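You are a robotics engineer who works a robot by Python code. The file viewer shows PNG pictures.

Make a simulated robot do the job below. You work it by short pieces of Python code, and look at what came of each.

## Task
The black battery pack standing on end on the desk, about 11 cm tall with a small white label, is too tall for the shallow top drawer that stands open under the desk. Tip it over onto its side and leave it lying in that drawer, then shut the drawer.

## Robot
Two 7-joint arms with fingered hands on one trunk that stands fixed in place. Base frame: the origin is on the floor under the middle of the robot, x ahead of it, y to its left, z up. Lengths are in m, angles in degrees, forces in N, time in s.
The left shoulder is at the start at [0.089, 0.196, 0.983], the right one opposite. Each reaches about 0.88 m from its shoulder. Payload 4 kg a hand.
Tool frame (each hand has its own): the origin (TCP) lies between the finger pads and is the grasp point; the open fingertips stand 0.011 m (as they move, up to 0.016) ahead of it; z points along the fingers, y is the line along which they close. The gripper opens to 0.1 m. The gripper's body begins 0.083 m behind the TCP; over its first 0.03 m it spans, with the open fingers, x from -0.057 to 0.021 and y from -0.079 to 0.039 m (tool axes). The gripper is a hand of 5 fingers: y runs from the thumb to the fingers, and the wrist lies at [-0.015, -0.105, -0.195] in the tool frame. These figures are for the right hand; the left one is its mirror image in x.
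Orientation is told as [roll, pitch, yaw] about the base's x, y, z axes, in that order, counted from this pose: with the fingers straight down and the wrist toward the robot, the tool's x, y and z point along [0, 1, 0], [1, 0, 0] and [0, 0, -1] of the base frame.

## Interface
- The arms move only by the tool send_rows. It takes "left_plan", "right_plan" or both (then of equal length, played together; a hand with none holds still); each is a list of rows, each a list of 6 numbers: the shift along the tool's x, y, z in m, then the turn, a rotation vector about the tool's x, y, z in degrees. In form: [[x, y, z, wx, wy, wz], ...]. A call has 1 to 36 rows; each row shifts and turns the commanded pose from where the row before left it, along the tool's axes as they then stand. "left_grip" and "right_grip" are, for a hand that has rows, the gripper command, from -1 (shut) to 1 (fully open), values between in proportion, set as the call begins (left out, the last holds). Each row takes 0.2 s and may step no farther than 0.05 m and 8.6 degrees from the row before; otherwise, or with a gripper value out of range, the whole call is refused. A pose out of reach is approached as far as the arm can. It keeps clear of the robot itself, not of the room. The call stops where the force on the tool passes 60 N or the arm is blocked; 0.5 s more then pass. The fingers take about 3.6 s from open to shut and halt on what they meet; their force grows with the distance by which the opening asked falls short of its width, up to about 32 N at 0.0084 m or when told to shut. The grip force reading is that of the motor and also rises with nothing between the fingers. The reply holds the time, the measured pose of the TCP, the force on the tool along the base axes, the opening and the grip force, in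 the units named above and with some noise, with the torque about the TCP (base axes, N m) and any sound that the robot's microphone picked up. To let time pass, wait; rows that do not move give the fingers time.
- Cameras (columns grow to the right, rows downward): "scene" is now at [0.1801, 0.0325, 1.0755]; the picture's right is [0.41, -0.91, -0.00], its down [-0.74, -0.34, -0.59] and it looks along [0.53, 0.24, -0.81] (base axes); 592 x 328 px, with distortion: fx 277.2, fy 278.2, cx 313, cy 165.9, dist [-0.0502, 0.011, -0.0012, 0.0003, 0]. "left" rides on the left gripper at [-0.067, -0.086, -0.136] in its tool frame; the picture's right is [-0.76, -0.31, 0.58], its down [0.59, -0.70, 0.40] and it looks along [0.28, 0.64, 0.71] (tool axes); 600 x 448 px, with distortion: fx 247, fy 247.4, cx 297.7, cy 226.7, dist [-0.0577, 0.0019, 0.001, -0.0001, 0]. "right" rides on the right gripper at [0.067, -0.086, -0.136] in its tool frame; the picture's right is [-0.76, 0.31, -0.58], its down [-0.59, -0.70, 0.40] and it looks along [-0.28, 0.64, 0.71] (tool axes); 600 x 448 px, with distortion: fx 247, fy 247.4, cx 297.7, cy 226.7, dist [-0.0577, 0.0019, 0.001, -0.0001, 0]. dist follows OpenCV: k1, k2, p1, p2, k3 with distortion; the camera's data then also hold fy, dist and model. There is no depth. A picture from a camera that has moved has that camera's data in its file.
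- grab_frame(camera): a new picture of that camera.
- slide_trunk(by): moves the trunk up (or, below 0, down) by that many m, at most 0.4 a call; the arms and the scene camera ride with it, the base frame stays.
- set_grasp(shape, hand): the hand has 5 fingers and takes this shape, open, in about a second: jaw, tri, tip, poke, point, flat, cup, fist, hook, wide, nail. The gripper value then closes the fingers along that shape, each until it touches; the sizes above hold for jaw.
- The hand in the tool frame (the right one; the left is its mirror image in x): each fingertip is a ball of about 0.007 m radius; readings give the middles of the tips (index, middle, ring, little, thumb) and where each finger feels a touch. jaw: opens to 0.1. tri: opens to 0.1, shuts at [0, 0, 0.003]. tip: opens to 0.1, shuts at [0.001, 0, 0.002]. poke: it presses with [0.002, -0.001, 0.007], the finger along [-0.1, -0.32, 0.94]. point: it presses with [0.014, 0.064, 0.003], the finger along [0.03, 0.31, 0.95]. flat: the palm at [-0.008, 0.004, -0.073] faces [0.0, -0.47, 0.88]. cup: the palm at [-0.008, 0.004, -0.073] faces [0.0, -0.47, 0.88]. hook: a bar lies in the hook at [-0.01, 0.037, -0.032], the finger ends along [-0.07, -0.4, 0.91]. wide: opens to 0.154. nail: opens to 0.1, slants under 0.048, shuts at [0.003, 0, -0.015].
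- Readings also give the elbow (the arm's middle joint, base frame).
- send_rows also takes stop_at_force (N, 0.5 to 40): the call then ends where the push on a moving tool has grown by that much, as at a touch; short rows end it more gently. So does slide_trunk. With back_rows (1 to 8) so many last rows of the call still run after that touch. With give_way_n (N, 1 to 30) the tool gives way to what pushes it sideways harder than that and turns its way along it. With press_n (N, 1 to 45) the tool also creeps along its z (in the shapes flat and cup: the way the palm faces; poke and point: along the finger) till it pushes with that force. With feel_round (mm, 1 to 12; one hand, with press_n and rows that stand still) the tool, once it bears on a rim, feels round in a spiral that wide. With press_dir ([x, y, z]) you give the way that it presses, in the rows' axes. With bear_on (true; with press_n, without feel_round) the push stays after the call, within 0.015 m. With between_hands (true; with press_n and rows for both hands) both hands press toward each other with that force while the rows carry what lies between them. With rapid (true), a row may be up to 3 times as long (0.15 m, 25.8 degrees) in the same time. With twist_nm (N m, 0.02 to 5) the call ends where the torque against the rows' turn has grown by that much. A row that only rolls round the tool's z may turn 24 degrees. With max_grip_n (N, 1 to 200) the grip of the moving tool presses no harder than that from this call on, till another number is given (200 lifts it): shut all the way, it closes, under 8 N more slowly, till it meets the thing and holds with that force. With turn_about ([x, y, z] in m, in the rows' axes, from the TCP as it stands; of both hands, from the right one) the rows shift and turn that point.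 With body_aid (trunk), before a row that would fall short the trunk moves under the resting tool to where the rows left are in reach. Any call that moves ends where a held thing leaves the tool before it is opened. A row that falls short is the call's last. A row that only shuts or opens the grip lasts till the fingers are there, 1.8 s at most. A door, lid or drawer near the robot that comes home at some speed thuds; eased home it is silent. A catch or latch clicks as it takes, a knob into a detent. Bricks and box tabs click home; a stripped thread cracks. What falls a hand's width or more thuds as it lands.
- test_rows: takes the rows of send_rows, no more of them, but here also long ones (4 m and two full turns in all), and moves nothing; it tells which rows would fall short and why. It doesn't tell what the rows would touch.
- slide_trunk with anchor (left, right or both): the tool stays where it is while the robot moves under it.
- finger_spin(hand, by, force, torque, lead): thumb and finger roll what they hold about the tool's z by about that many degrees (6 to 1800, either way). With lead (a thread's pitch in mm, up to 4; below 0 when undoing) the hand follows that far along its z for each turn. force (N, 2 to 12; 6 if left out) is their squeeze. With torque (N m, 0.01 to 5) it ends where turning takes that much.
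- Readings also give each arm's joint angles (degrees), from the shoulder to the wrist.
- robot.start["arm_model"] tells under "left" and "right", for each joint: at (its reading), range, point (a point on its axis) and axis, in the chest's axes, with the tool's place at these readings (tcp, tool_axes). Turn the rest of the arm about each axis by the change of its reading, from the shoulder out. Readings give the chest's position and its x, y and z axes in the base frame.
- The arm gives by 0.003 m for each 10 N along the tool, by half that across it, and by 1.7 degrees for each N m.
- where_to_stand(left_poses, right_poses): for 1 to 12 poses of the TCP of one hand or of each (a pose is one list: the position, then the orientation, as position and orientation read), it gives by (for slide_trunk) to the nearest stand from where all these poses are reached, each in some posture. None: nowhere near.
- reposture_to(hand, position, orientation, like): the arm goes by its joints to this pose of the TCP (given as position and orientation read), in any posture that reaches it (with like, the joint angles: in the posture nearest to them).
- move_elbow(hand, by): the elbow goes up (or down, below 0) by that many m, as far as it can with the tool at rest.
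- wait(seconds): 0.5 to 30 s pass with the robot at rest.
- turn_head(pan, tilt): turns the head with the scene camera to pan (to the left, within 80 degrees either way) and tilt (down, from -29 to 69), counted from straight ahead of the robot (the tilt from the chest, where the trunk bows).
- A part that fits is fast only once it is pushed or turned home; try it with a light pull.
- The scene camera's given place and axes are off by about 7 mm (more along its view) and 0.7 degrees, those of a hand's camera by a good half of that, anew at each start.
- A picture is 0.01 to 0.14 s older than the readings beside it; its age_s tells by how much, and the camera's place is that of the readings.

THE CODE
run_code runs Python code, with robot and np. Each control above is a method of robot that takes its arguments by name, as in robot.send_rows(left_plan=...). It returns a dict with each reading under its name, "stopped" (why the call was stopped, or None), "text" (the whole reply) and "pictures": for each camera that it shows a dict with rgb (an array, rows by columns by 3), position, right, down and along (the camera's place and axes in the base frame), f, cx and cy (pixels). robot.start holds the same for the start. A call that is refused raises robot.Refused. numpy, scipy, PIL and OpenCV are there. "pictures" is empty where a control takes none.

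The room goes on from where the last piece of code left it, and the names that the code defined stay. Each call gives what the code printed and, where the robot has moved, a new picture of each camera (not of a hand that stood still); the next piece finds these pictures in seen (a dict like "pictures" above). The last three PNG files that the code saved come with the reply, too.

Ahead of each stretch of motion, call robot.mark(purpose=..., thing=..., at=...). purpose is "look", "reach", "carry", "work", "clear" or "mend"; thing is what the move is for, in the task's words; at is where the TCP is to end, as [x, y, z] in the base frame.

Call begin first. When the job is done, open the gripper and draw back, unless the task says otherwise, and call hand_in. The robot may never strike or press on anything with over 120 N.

Request:
begin()

```text
The code runs in /workdir/runs/start0.
t: 0.0
left_position: [0.4325, 0.4297, 0.9772]
left_orientation: [0.0, 0.0, 0.0]
left_contact_force: [0.1, -0.3, 0.0]
left_wrist_torque: [0.0, 0.02, 0.01]
left_gripper_width: 0.0999
left_grasp_force: 0.1
left_shape: jaw
left_fingertips: [[-0.006, 0.0546, -0.0001], [0.0113, 0.0571, 0.0043], [0.0286, 0.0582, 0.0004], [0.0426, 0.0533, -0.0208], [0.0002, -0.0572, 0.003]]
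left_joint angles: [23.7, 80.6, 34.5, 118.1, 86.0, -100.4, 22.9]
left_elbow: [0.1211, 0.5352, 0.9513]
right_position: [0.6114, -0.0553, 0.9384]
right_orientation: [0.0, -0.1, 0.2]
right_contact_force: [-0.2, -0.4, 0.8]
right_wrist_torque: [-0.02, 0.01, 0.02]
right_gripper_width: 0.0998
right_grasp_force: 0.0
right_shape: jaw
right_fingertips: [[0.0059, 0.0556, 0.0004], [-0.0106, 0.0568, 0.0046], [-0.0287, 0.0567, 0.0002], [-0.0433, 0.0533, -0.0213], [-0.0004, -0.0587, 0.003]]
right_joint angles: [89.0, 19.3, -43.7, 102.5, 43.1, -115.2, 51.4]
right_elbow: [0.4161, -0.2927, 0.9181]
trunk travel left (down, up): [-0.185, 0.562]
chest position: [0.0693, -0.0003, 0.9869]
chest axes: [[0.9726, 0.0004, -0.2323], [-0.0004, 1.0, -0.0001], [0.2323, 0.0002, 0.9726]]
head pan, tilt: [24.5, 54.0]
at 0 s; pictures: scene, right, left
```

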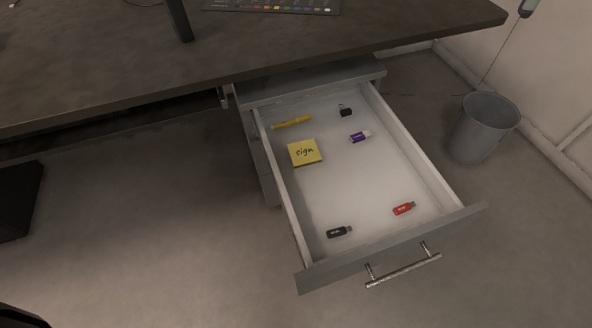

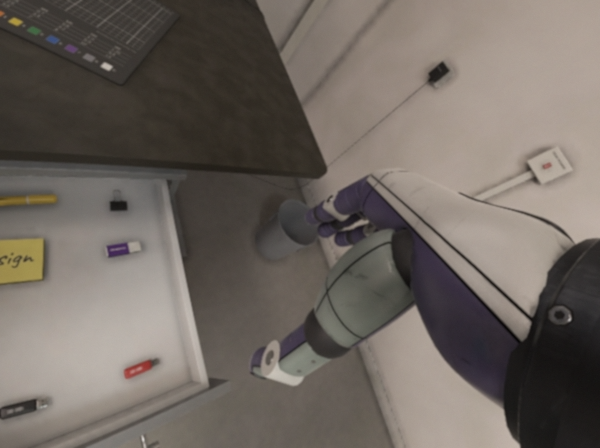

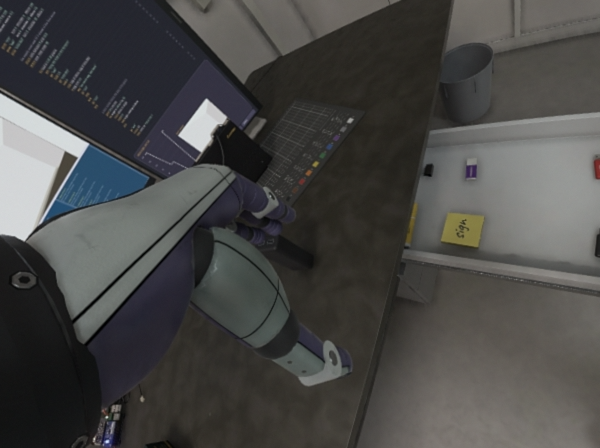

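```python
import numpy as np, cv2, json
from PIL import Image
S=robot.start
print(S.keys())
for k,v in S['pictures'].items():
    print(k,{a:(b if a!='rgb' else b.shape) for a,b in v.items()})
print(S['arm_model'])
def up(p,name,box=None,s=3,gam=1.0):
    im=p['rgb'] if isinstance(p,dict) else p
    if box: im=im[box[1]:box[3],box[0]:box[2]]
    im=cv2.resize(im,None,fx=s,fy=s,interpolation=cv2.INTER_CUBIC)
    im=(255*(im/255.)**gam).astype(np.uint8)
    Image.fromarray(im).save(name)
up(S['pictures']['scene'],'a.png',s=3,gam=0.7)
up(S['pictures']['left'],'b.png',s=2,gam=0.6)
up(S['pictures']['right'],'c.png',s=2,gam=0.7)
```

```text
dict_keys(['stopped', 'text', 't', 'left_position', 'left_orientation', 'left_contact_force', 'left_wrist_torque', 'left_gripper_width', 'left_grasp_force', 'left_shape', 'left_fingertips', 'left_joint angles', 'left_elbow', 'right_position', 'right_orientation', 'right_contact_force', 'right_wrist_torque', 'right_gripper_width', 'right_grasp_force', 'right_shape', 'right_fingertips', 'right_joint angles', 'right_elbow', 'trunk travel left (down, up)', 'chest position', 'chest axes', 'head pan, tilt', 'pictures', 'arm_model'])
scene {'position': array([0.1801, 0.0325, 1.0755]), 'right': array([ 4.144e-01, -9.101e-01, -1.000e-04]), 'down': array([-0.7368, -0.3354, -0.587 ]), 'along': array([ 0.5342,  0.2433, -0.8096]), 'f': 277.2, 'cx': 313.0, 'cy': 165.9, 'fy': 278.2, 'dist': array([-0.0502,  0.011 , -0.0012,  0.0003,  0.    ]), 'model': 'radial', 'age_s': 0.12, 'rgb': (328, 592, 3)}
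right {'position': array([0.5272, 0.0119, 1.0752]), 'right': array([ 0.3088, -0.7558,  0.5774]), 'down': array([-0.7025, -0.5905, -0.3973]), 'along': array([ 0.6412, -0.2829, -0.7133]), 'f': 247.0, 'cx': 297.7, 'cy': 226.7, 'fy': 247.4, 'dist': array([-0.0577,  0.0019,  0.001 , -0.0001,  0.    ]), 'model': 'radial', 'age_s': 0.113, 'rgb': (448, 600, 3)}
left {'position': array([0.3454, 0.3615, 1.1149]), 'right': array([-0.3052, -0.7582, -0.5762]), 'down': array([-0.7034,  0.5874, -0.4003]), 'along': array([ 0.6419,  0.2831, -0.7126]), 'f': 247.0, 'cx': 297.7, 'cy': 226.7, 'fy': 247.4, 'dist': array([-0.0577,  0.0019,  0.001 , -0.0001,  0.    ]), 'model': 'radial', 'age_s': 0.112, 'rgb': (448, 600, 3)}
{'left': {'at': [23.66, 80.63, 34.46, 118.06, 86.01, -100.43, 22.93], 'range': [[-66.0, 170.0], [-23.0, 147.0], [-147.0, 147.0], [2.0, 144.0], [-164.0, 164.0], [-115.0, 115.0], [-172.0, 172.0]], 'point': [[0.0195, 0.1251, 0.0002], [0.0195, 0.1961, 0.0003], [0.0262, 0.2976, -0.0151], [0.0581, 0.5375, -0.0252], [0.1118, 0.5265, 0.0653], [0.2061, 0.444, 0.2406], [0.2485, 0.444, 0.2055]], 'axis': [[0.0, -1.0, -0.0001], [0.9157, 0.0, 0.4018], [-0.0653, -0.9867, 0.1489], [0.845, -0.1341, -0.5177], [-0.4376, 0.383, -0.8135], [-0.2478, -0.9211, -0.3003], [-0.7708, -0.0003, 0.637]], 'slides': [False, False, False, False, False, False, False], 'tcp': [0.3537, 0.429, 0.0754], 'tool_axes': [[-0.0004, 1.0, 0.0], [0.9727, 0.0004, 0.2322], [0.2322, 0.0001, -0.9727]]}, 'right': {'at': [89.01, 19.32, -43.7, 102.46, 43.08, -115.17, 51.43], 'range': [[-66.0, 170.0], [-23.0, 147.0], [-147.0, 147.0], [2.0, 144.0], [-164.0, 164.0], [-115.0, 115.0], [-172.0, 172.0]], 'point': [[0.0195, -0.1253, 0.0002], [0.0195, -0.1963, 0.0002], [0.1166, -0.2304, -0.0014], [0.3506, -0.29, 0.0166], [0.3834, -0.2238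, 0.0924], [0.3902, -0.0713, 0.2444], [0.4326, -0.0713, 0.2093]], 'axis': [[0.0, -1.0, -0.0001], [-0.0169, 0.0001, -0.9999], [0.9435, -0.3308, -0.016], [-0.2275, -0.6824, 0.6947], [0.0315, 0.7079, 0.7056], [0.4986, -0.623, 0.6027], [0.7707, 0.0002, -0.6372]], 'slides': [False, False, False, False, False, False, False], 'tcp': [0.5378, -0.0563, 0.0791], 'tool_axes': [[-0.0006, 1.0, -0.0004], [0.9727, 0.0007, 0.232], [0.232, -0.0002, -0.9727]]}}
at 0 s; pictures: a.png, b.png, c.png
```

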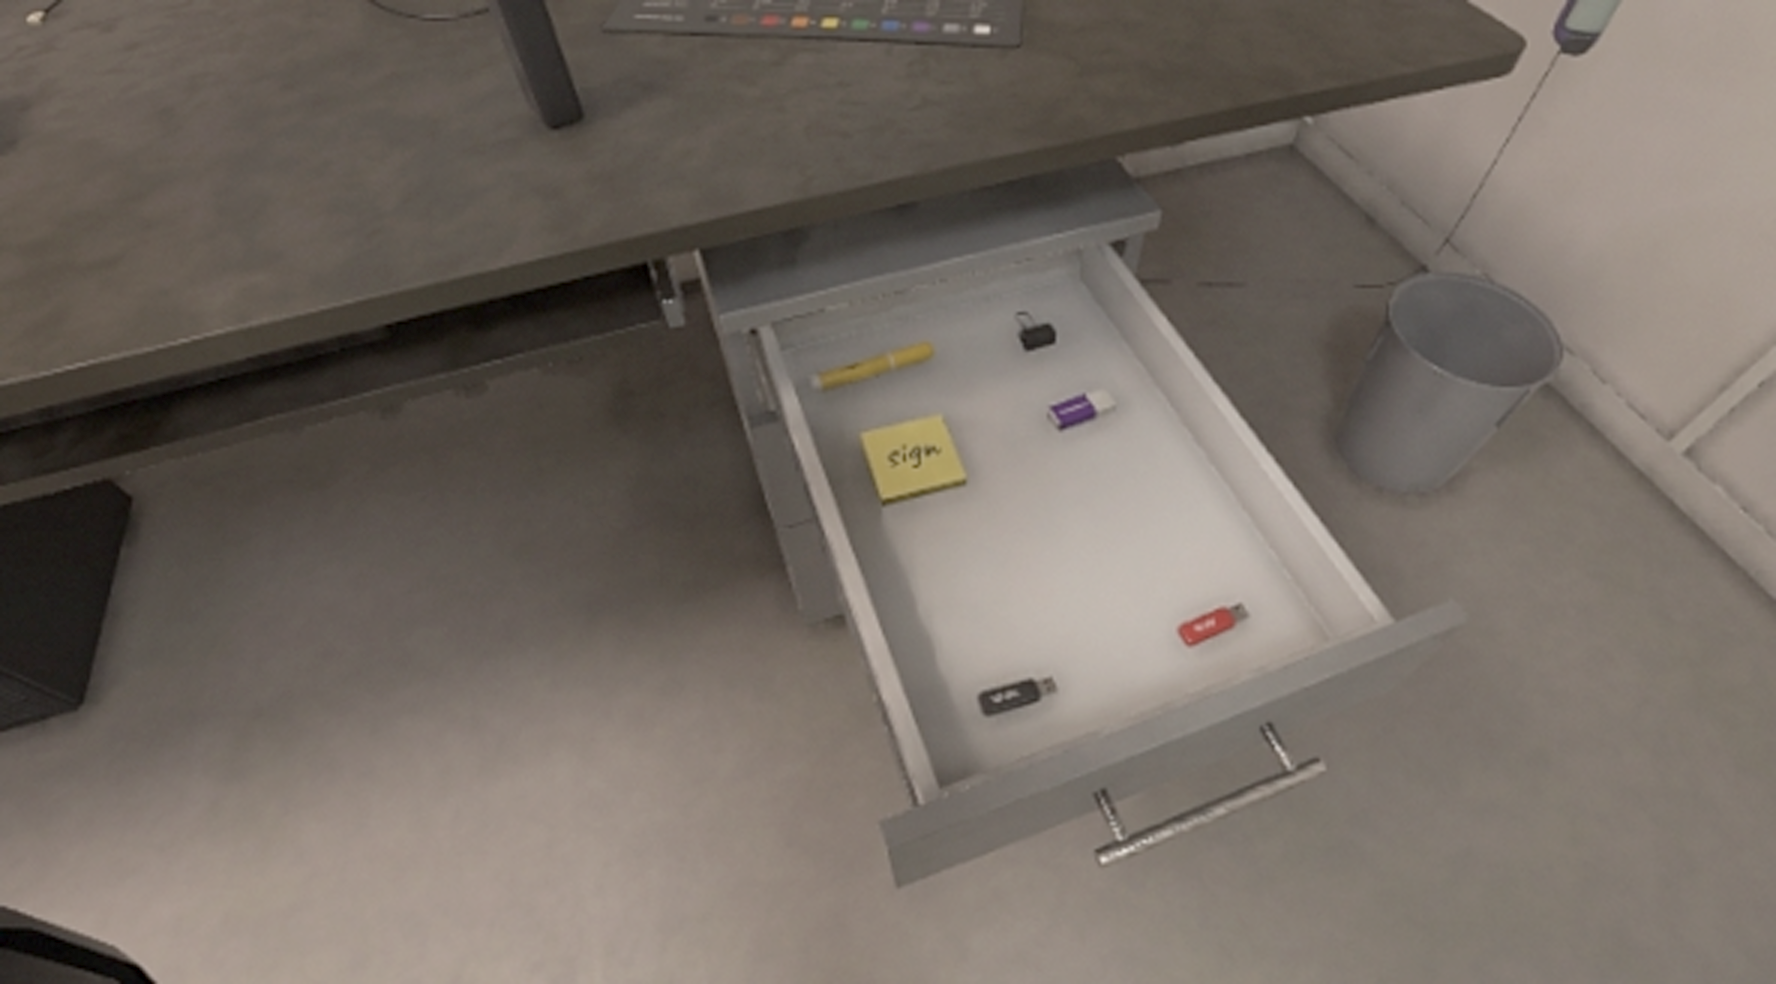

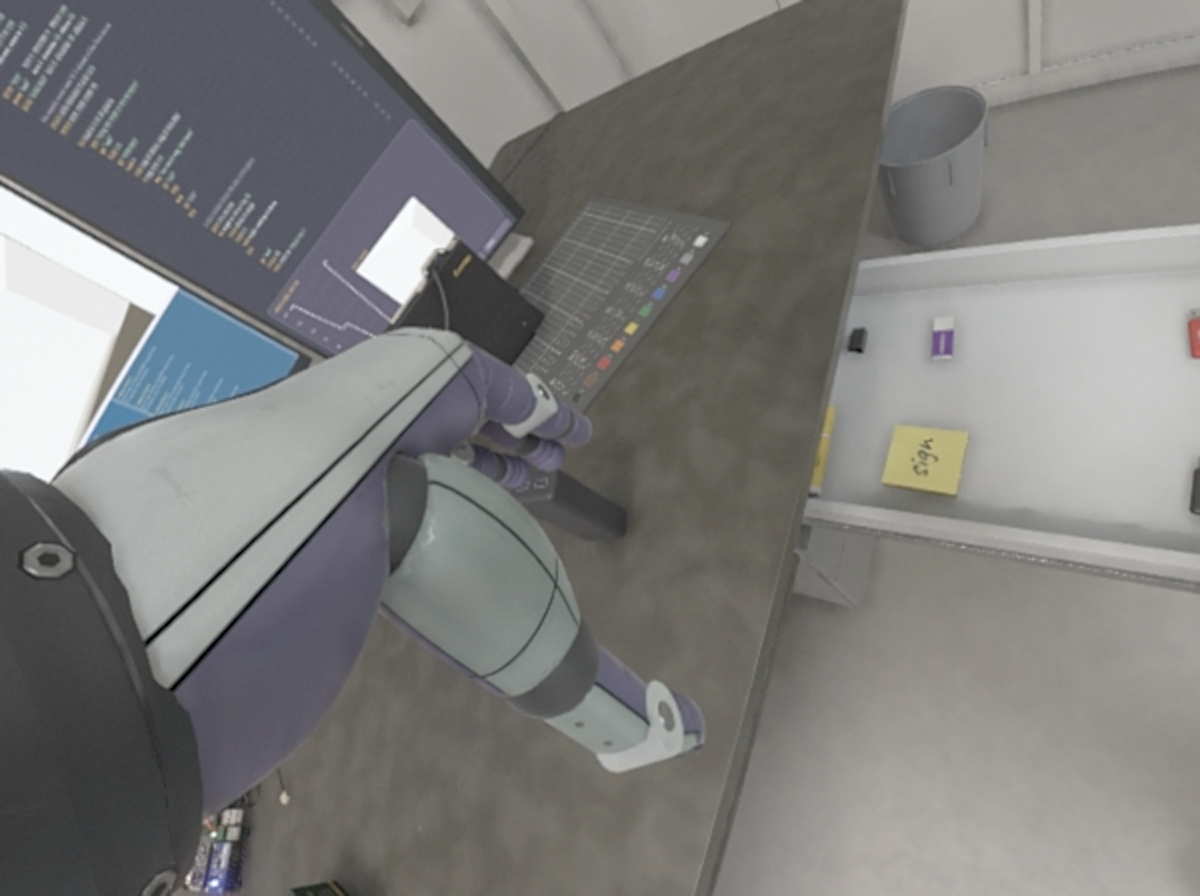

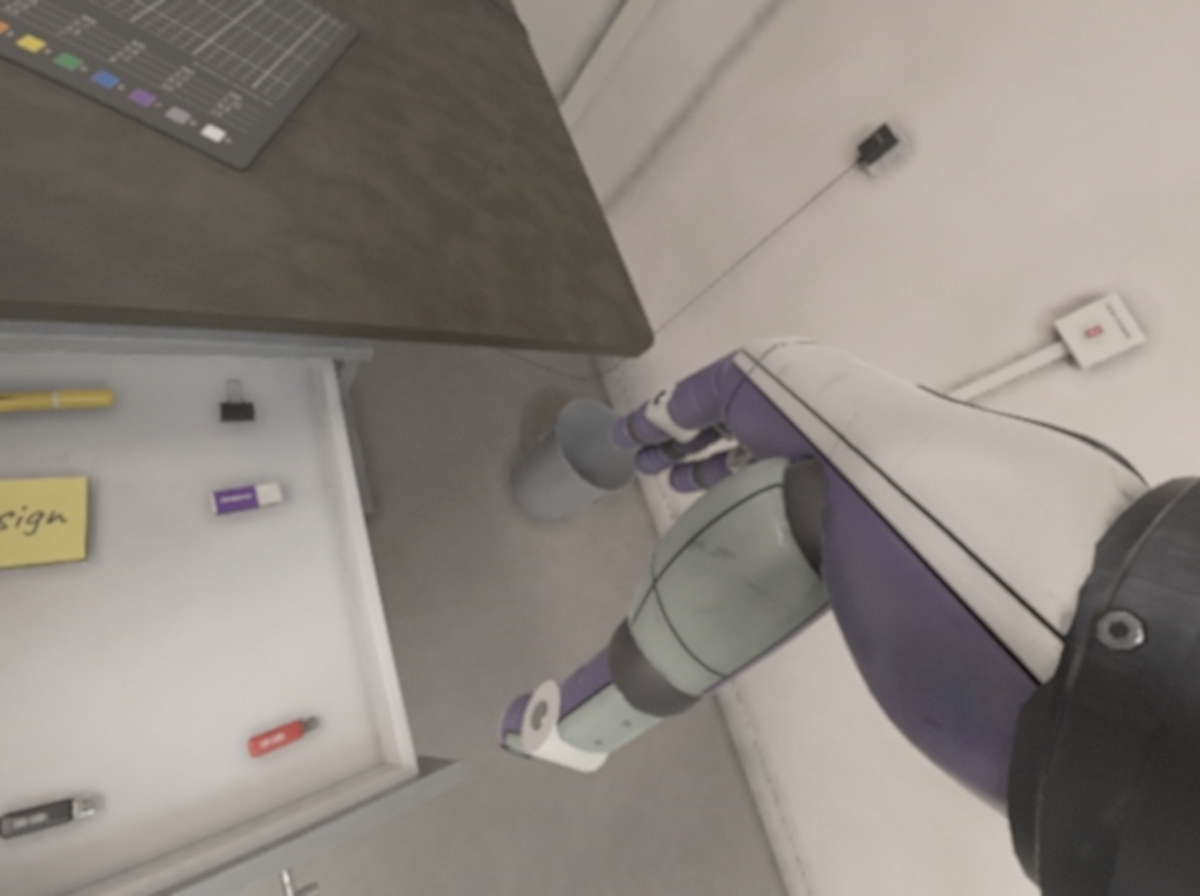

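```python
P0=S['pictures']
robot.mark(purpose="look", thing="battery pack", at=S['left_position'])
r=robot.turn_head(pan=45, tilt=32)
print(r['text'])
P1=robot.grab_frame(camera='scene')['pictures']['scene']
print({a:(b if a!='rgb' else b.shape) for a,b in P1.items()})
up(P1,'a.png',s=3,gam=0.7)
```

```text
t: 1.3
left_position: [0.4325, 0.4297, 0.9772]
left_orientation: [0.0, 0.0, 0.0]
left_contact_force: [-0.8, -0.1, -0.3]
left_wrist_torque: [0.01, 0.0, 0.01]
left_gripper_width: 0.0999
left_grasp_force: 0.0
left_shape: jaw
left_fingertips: [[-0.006, 0.0546, -0.0001], [0.0113, 0.0571, 0.0043], [0.0286, 0.0582, 0.0004], [0.0426, 0.0533, -0.0208], [0.0002, -0.0572, 0.003]]
left_joint angles: [23.7, 80.6, 34.5, 118.1, 86.0, -100.4, 22.9]
left_elbow: [0.1211, 0.5352, 0.9513]
right_position: [0.6114, -0.0553, 0.9384]
right_orientation: [0.0, -0.1, 0.2]
right_contact_force: [-0.1, -0.2, 0.0]
right_wrist_torque: [-0.01, -0.02, 0.04]
right_gripper_width: 0.0998
right_grasp_force: 0.0
right_shape: jaw
right_fingertips: [[0.0059, 0.0556, 0.0004], [-0.0106, 0.0568, 0.0046], [-0.0287, 0.0567, 0.0002], [-0.0433, 0.0533, -0.0213], [-0.0004, -0.0587, 0.003]]
right_joint angles: [89.0, 19.3, -43.7, 102.5, 43.1, -115.2, 51.4]
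right_elbow: [0.4161, -0.2927, 0.9181]
trunk travel left (down, up): [-0.185, 0.562]
chest position: [0.0693, -0.0003, 0.9869]
chest axes: [[0.9726, 0.0004, -0.2323], [-0.0004, 1.0, -0.0001], [0.2323, 0.0002, 0.9726]]
head pan, tilt: [45.1, 32.0]
{'position': array([0.1773, 0.0686, 1.1094]), 'right': array([ 7.084e-01, -7.058e-01, -2.000e-04]), 'down': array([-0.3745, -0.3756, -0.8477]), 'along': array([ 0.5982,  0.6006, -0.5304]), 'f': 277.2, 'cx': 313.0, 'cy': 165.9, 'fy': 278.2, 'dist': array([-0.0502,  0.011 , -0.0012,  0.0003,  0.    ]), 'model': 'radial', 'age_s': 0.119, 'rgb': (328, 592, 3)}
at 1 s; pictures: scene, a.png
```

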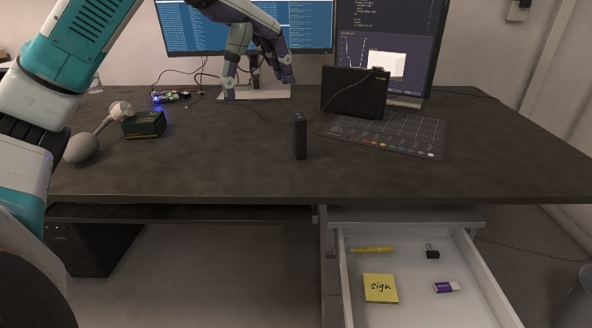

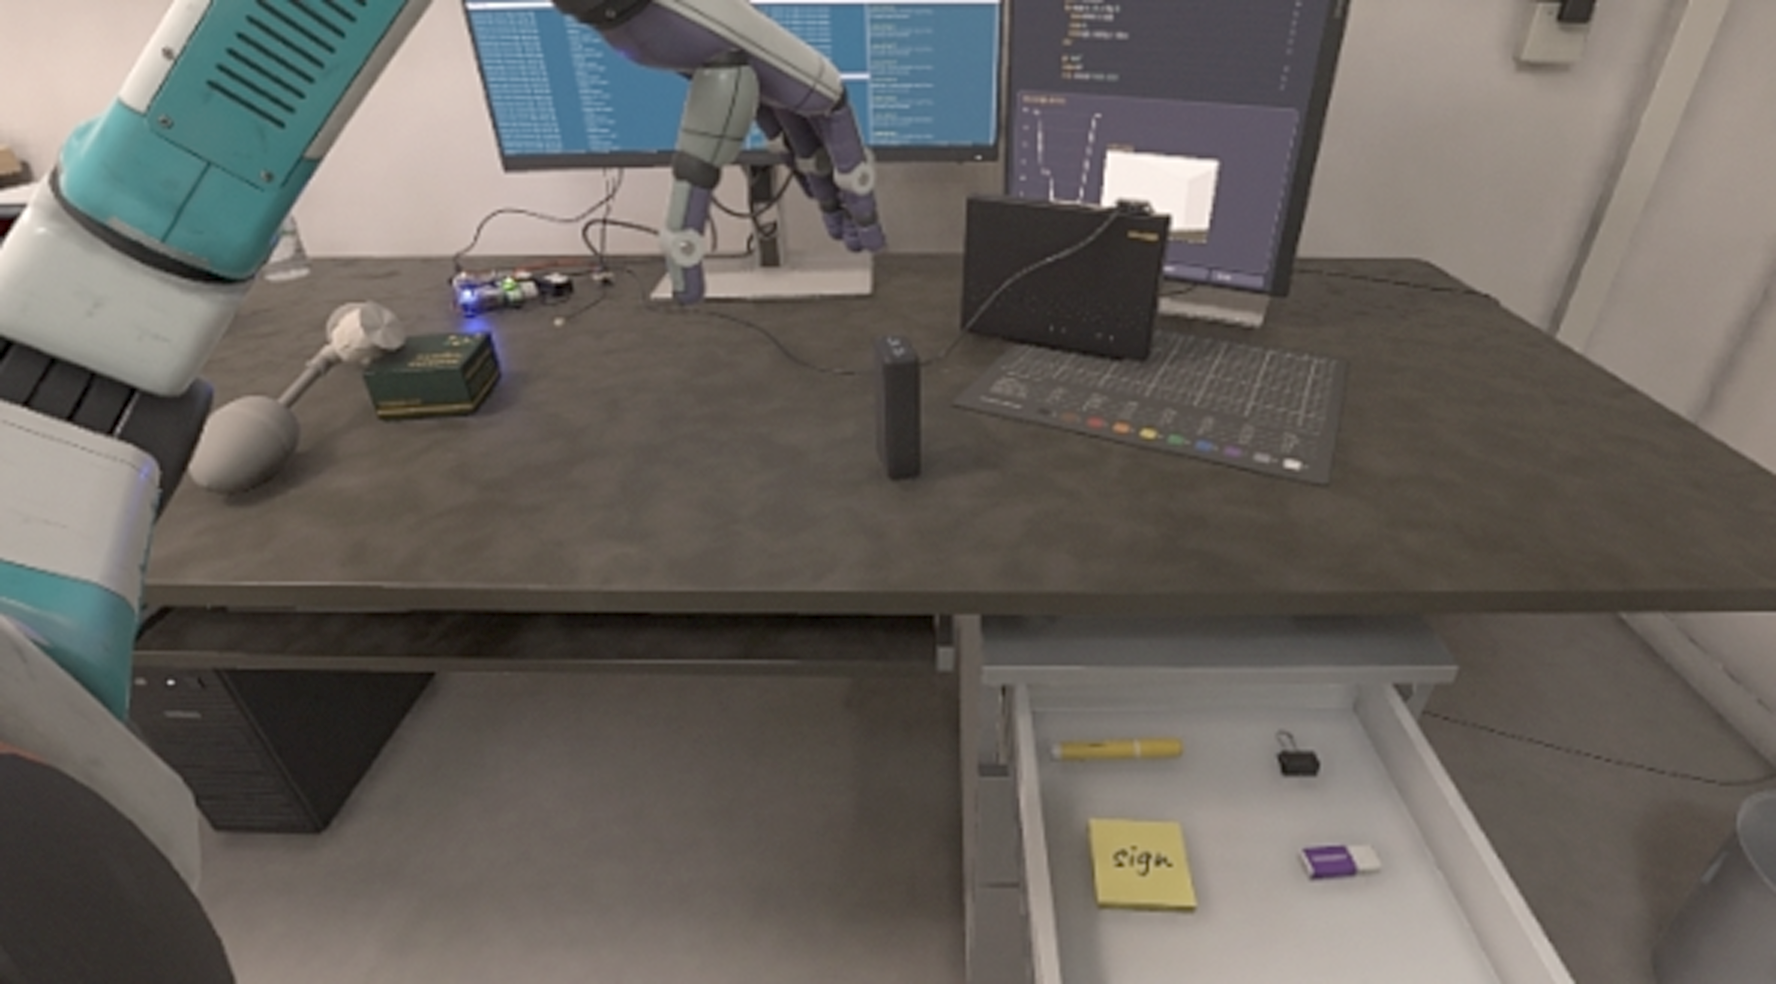

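```python
def avg(cam,n=6):
    ps=[robot.grab_frame(camera=cam)['pictures'][cam] for i in range(n)]
    p=dict(ps[-1]); p['rgb']=np.mean([q['rgb'].astype(float) for q in ps],0).astype(np.float32)
    return p
def up(p,name,box=None,s=3,gam=1.0,gain=1.0,grid=0):
    im=(p['rgb'] if isinstance(p,dict) else p).astype(np.float32)
    if box is None: box=(0,0,im.shape[1],im.shape[0])
    im=im[box[1]:box[3],box[0]:box[2]]
    im=cv2.resize(im,None,fx=s,fy=s,interpolation=cv2.INTER_CUBIC)
    im=(255*np.clip(gain*im/255.,0,1)**gam).astype(np.uint8).copy()
    if grid:
        for u in range(-(-box[0]//grid)*grid,box[2],grid):
            x=int((u-box[0]+.5)*s); cv2.line(im,(x,0),(x,10),(255,255,0),1); cv2.putText(im,str(u),(x+2,22),0,0.45,(255,255,0),1)
            for v in range(-(-box[1]//grid)*grid,box[3],grid):
                y=int((v-box[1]+.5)*s); cv2.circle(im,(x,y),1,(0,255,255),-1)
        for v in range(-(-box[1]//grid)*grid,box[3],grid):
            y=int((v-box[1]+.5)*s); cv2.line(im,(0,y),(10,y),(255,255,0),1); cv2.putText(im,str(v),(12,y+4),0,0.45,(255,255,0),1)
    if name: Image.fromarray(im).save(name)
    return im
A1=avg('scene'); AL=avg('left'); AR=avg('right')
up(A1,'a.png',box=(270,100,330,170),s=14,gam=0.8,gain=2,grid=10)
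up(AL,'b.png',box=(245,215,330,285),s=14,gam=0.8,gain=2.5,grid=10)
up(P0['scene'],'c.png',box=(150,0,220,55),s=14,gam=0.8,gain=2,grid=10)
```

```text
at 1 s; pictures: a.png, b.png, c.png
```

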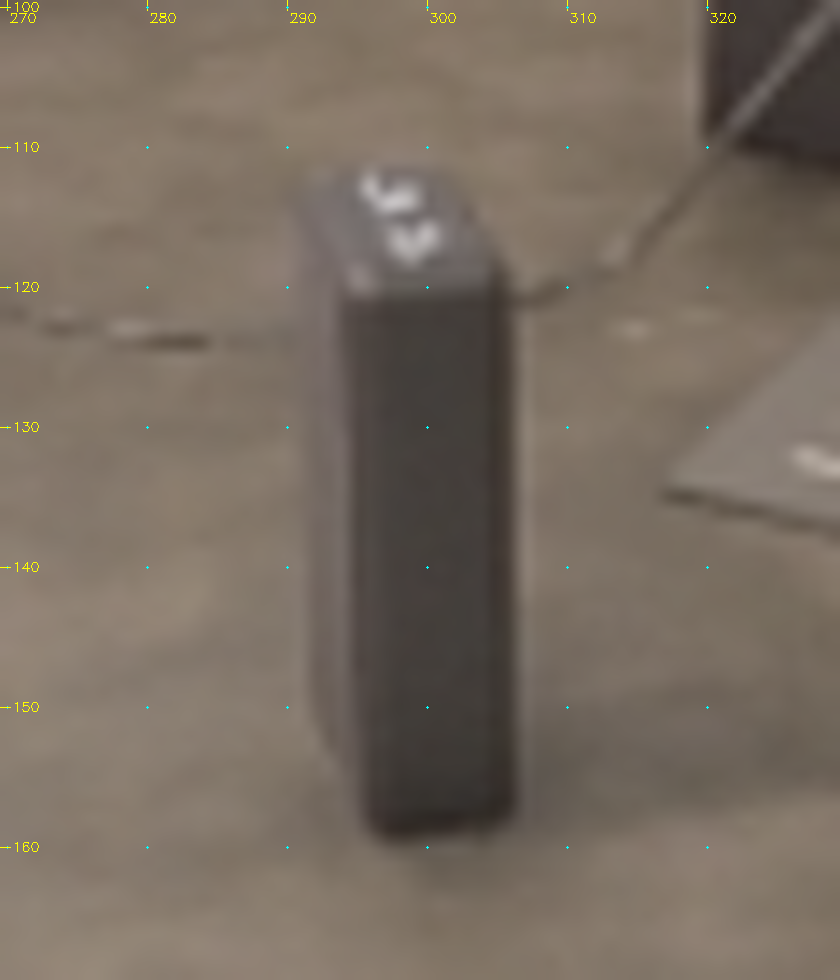

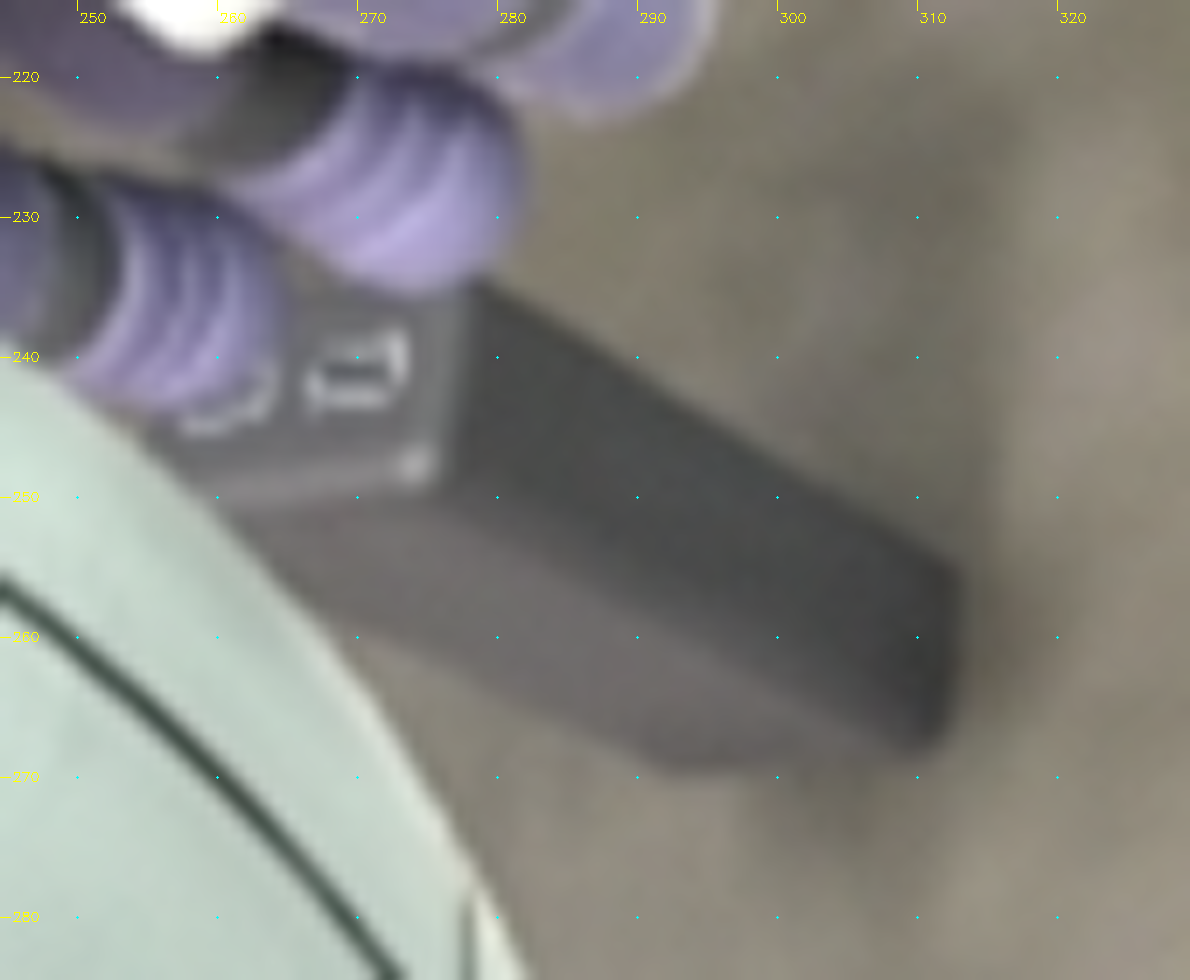

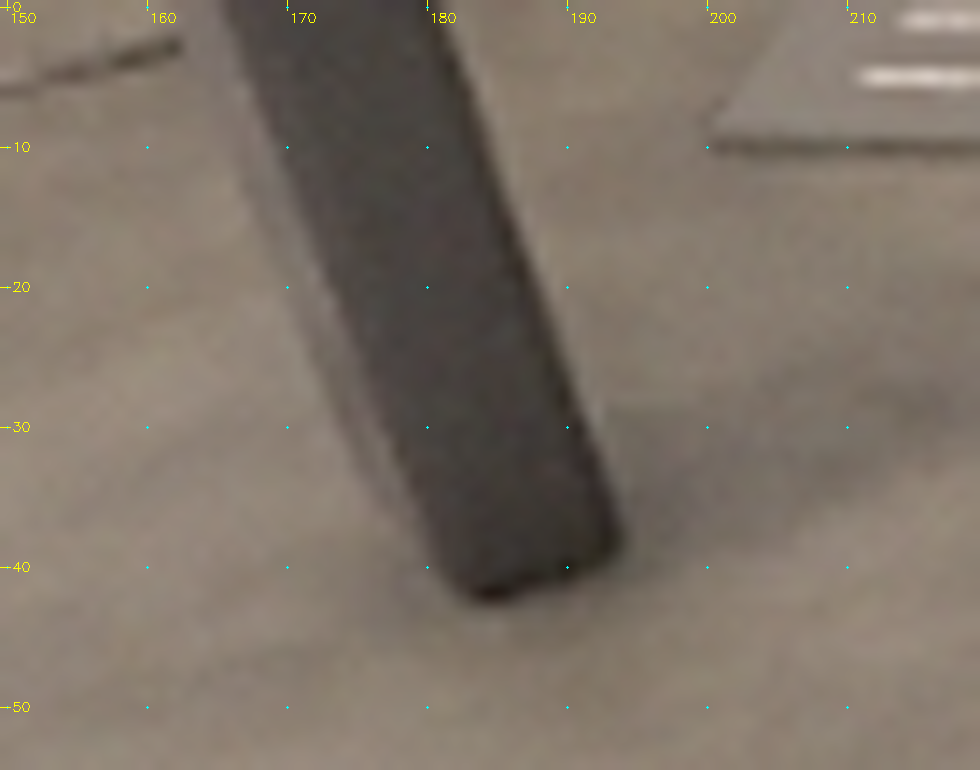

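```python
up(P0['scene'],'a.png',box=(220,50,500,305),s=6,gam=0.8,gain=1.2,grid=20)
up(A1,'b.png',box=(300,100,540,328),s=6,gam=0.8,gain=1.2,grid=20)
up(AL,'c.png',box=(270,90,600,300),s=5,gam=0.8,gain=1.2,grid=20)
```

```text
at 1 s; pictures: a.png, b.png, c.png
```

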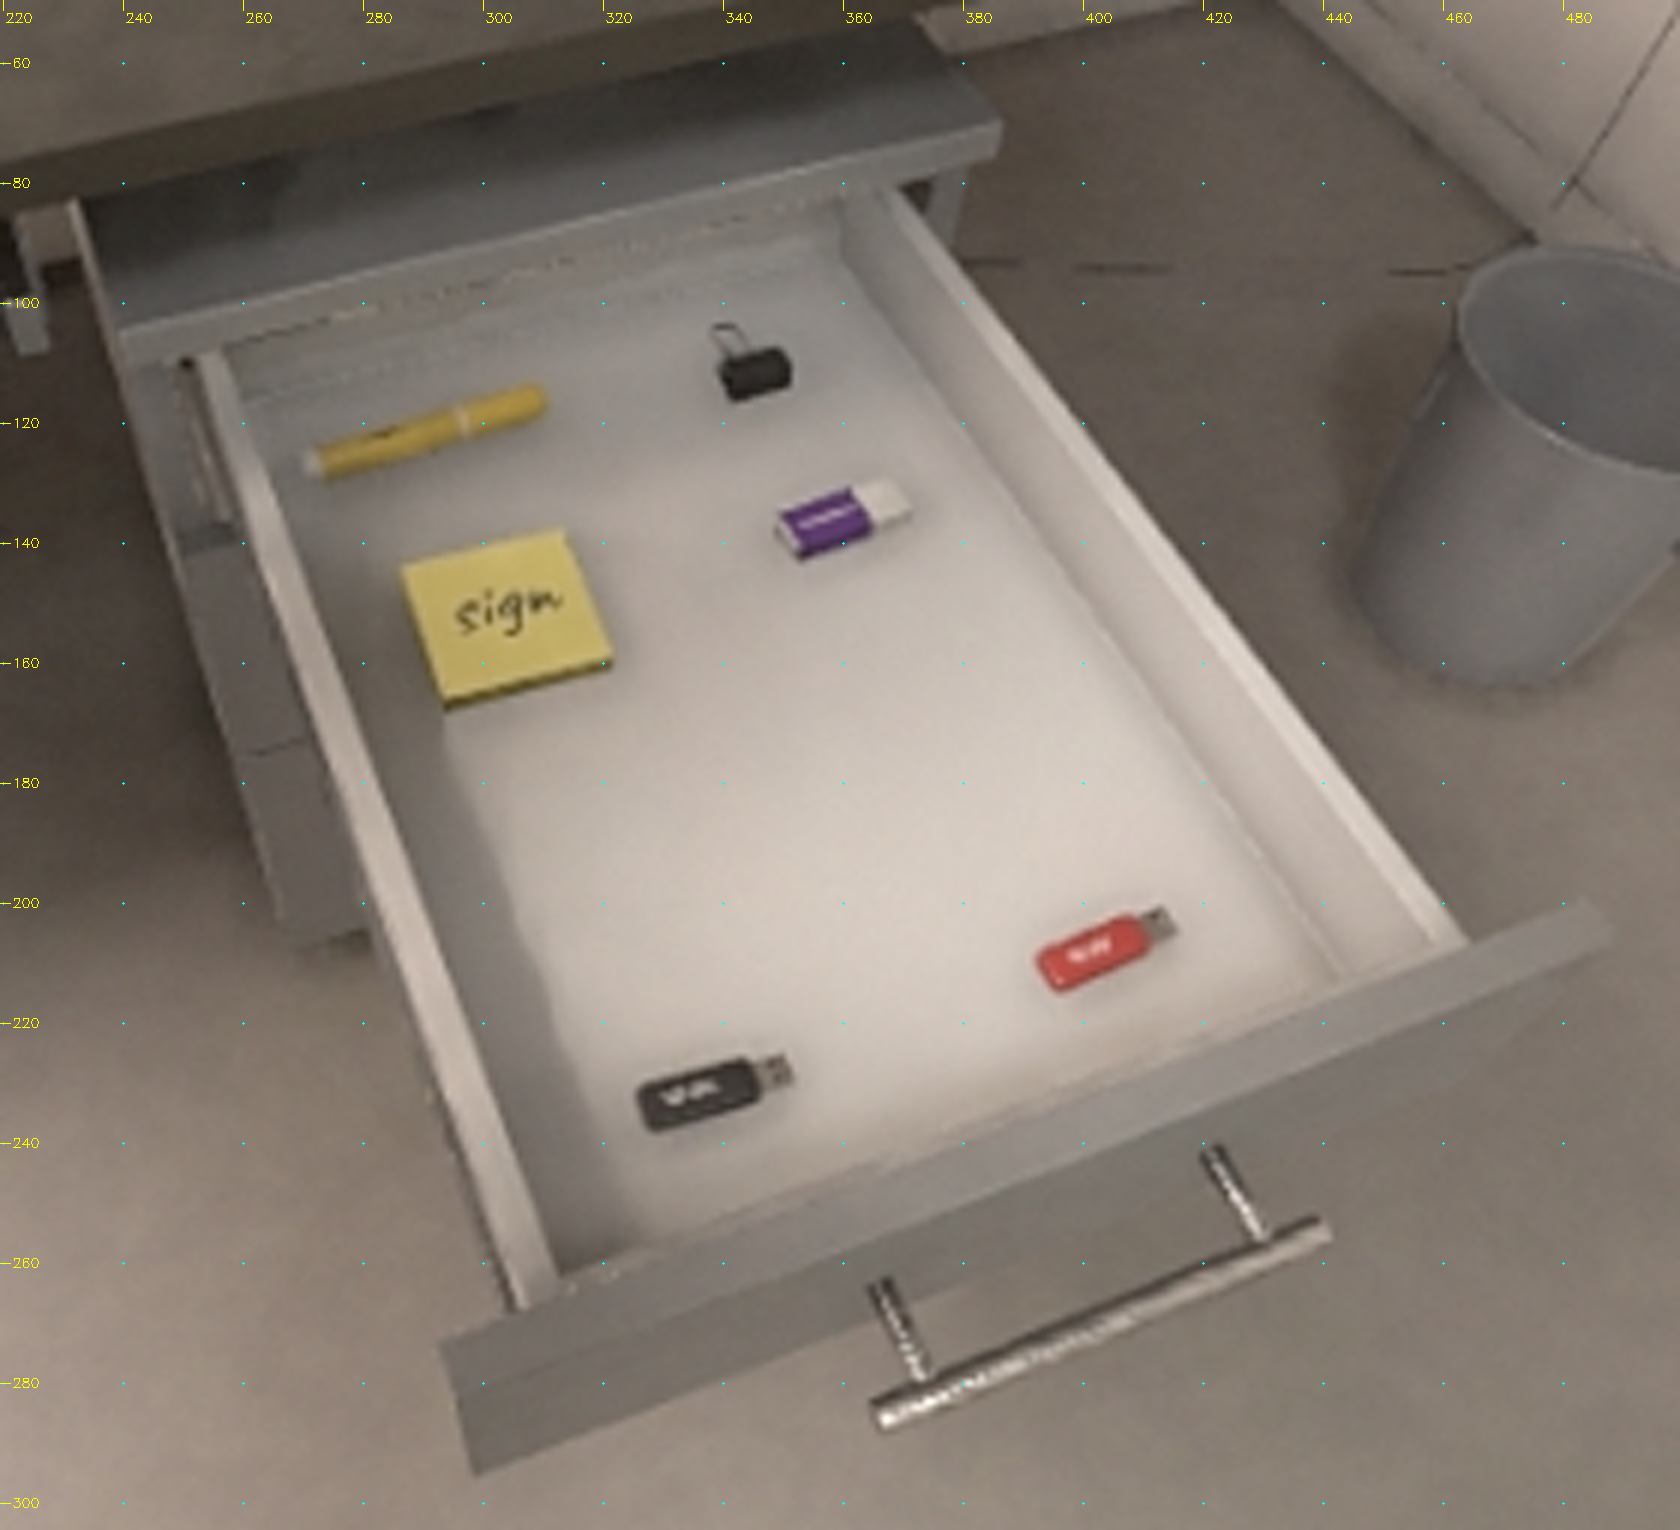

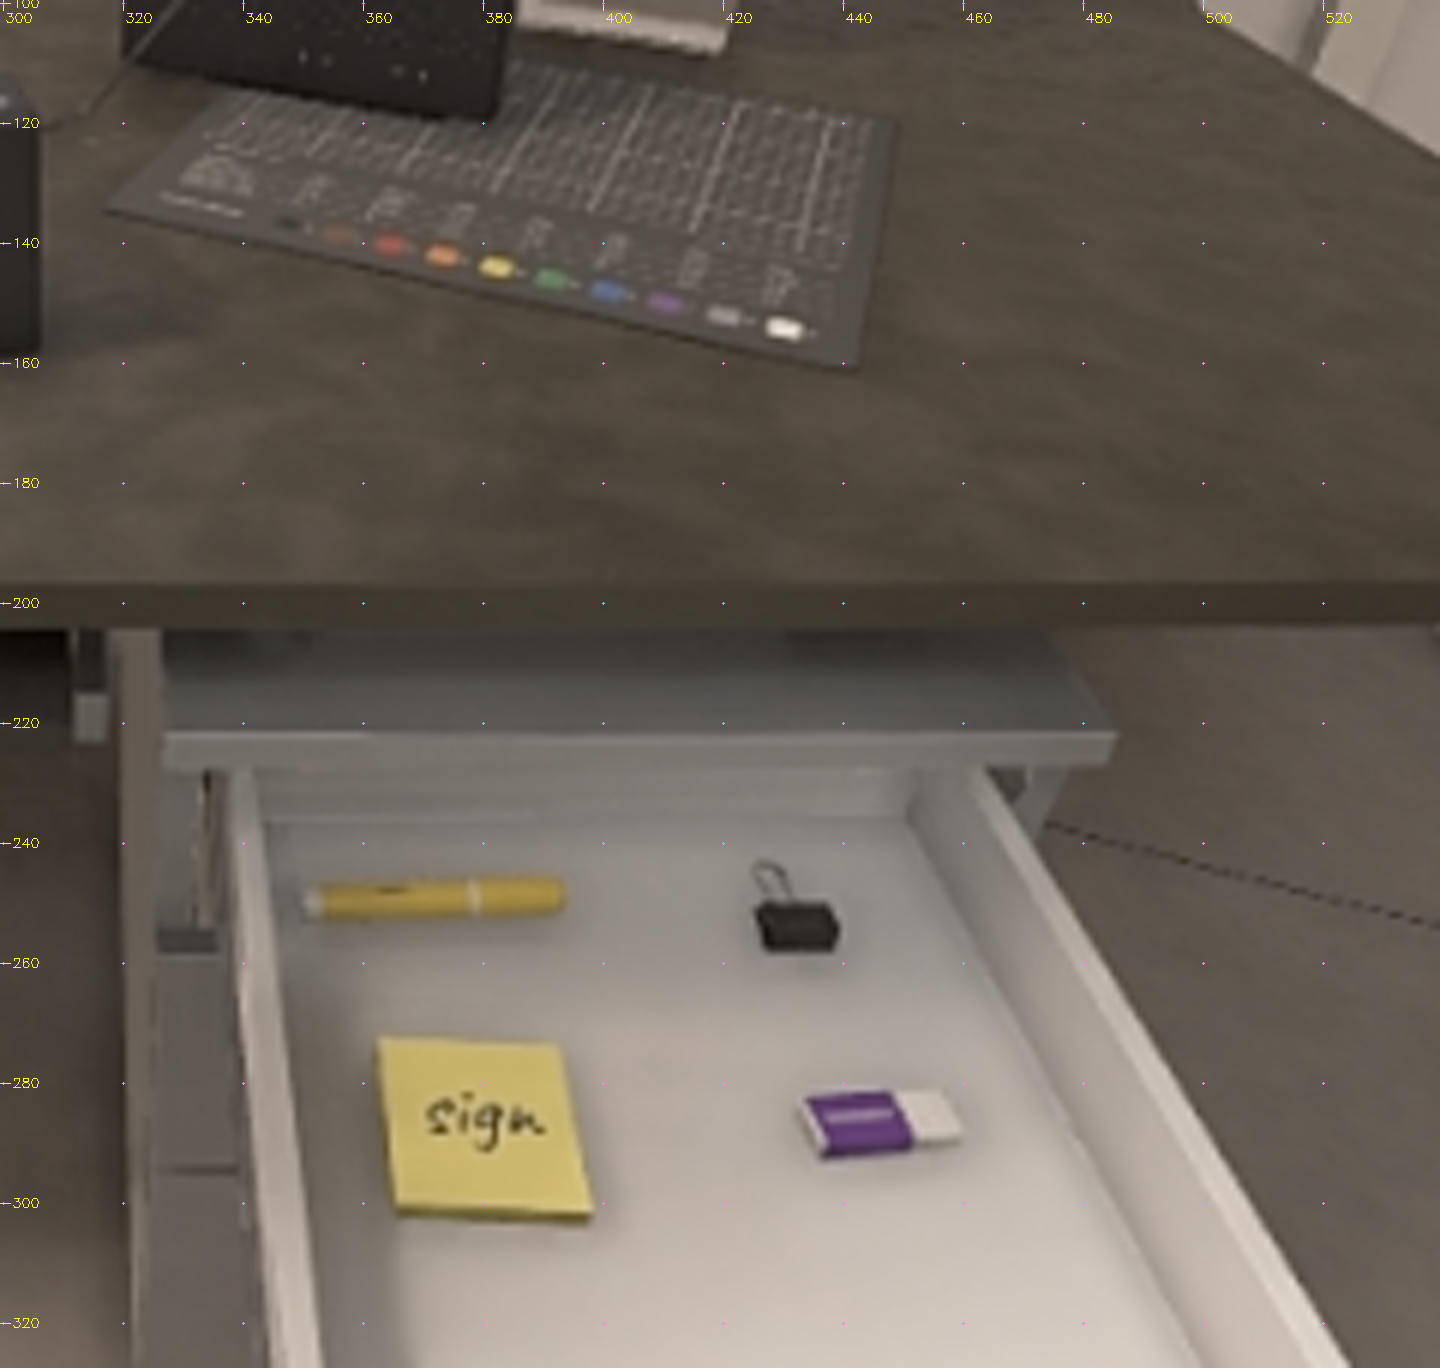

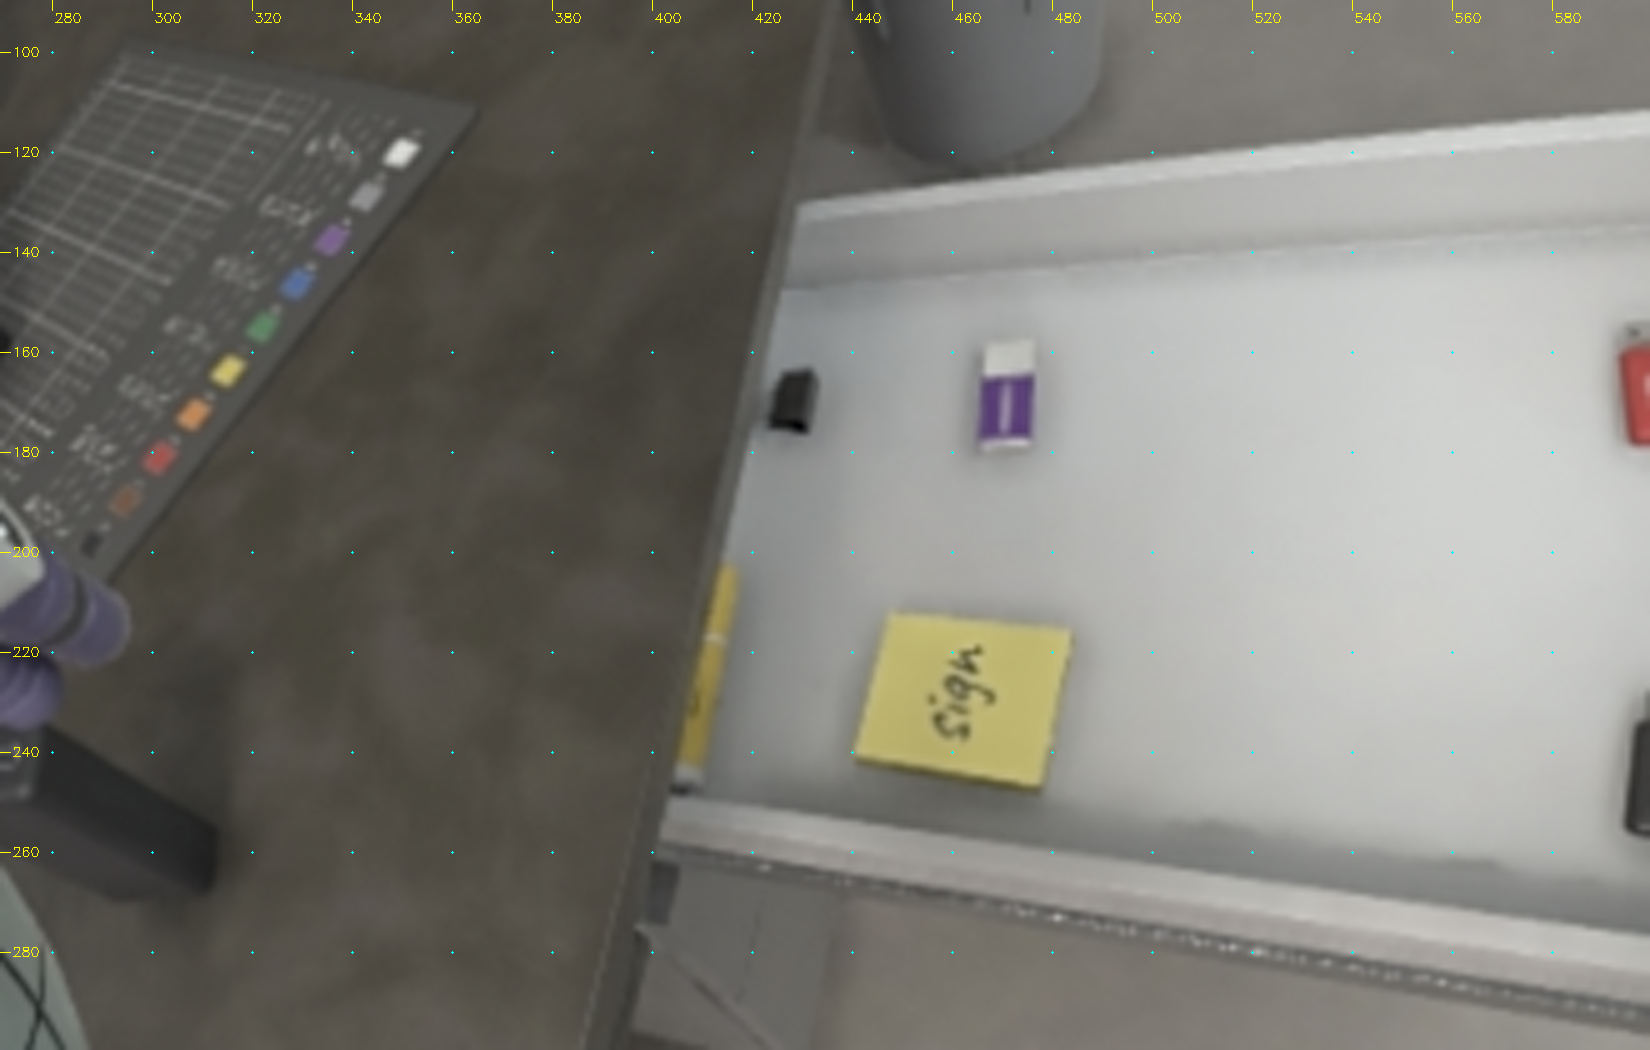

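```python
up(AR,'a.png',box=(0,0,340,220),s=5,gam=0.8,gain=1.2,grid=20)
up(AR,'b.png',box=(0,150,260,448),s=5,gam=0.8,gain=1.2,grid=20)
```

```text
at 1 s; pictures: a.png, b.png
```

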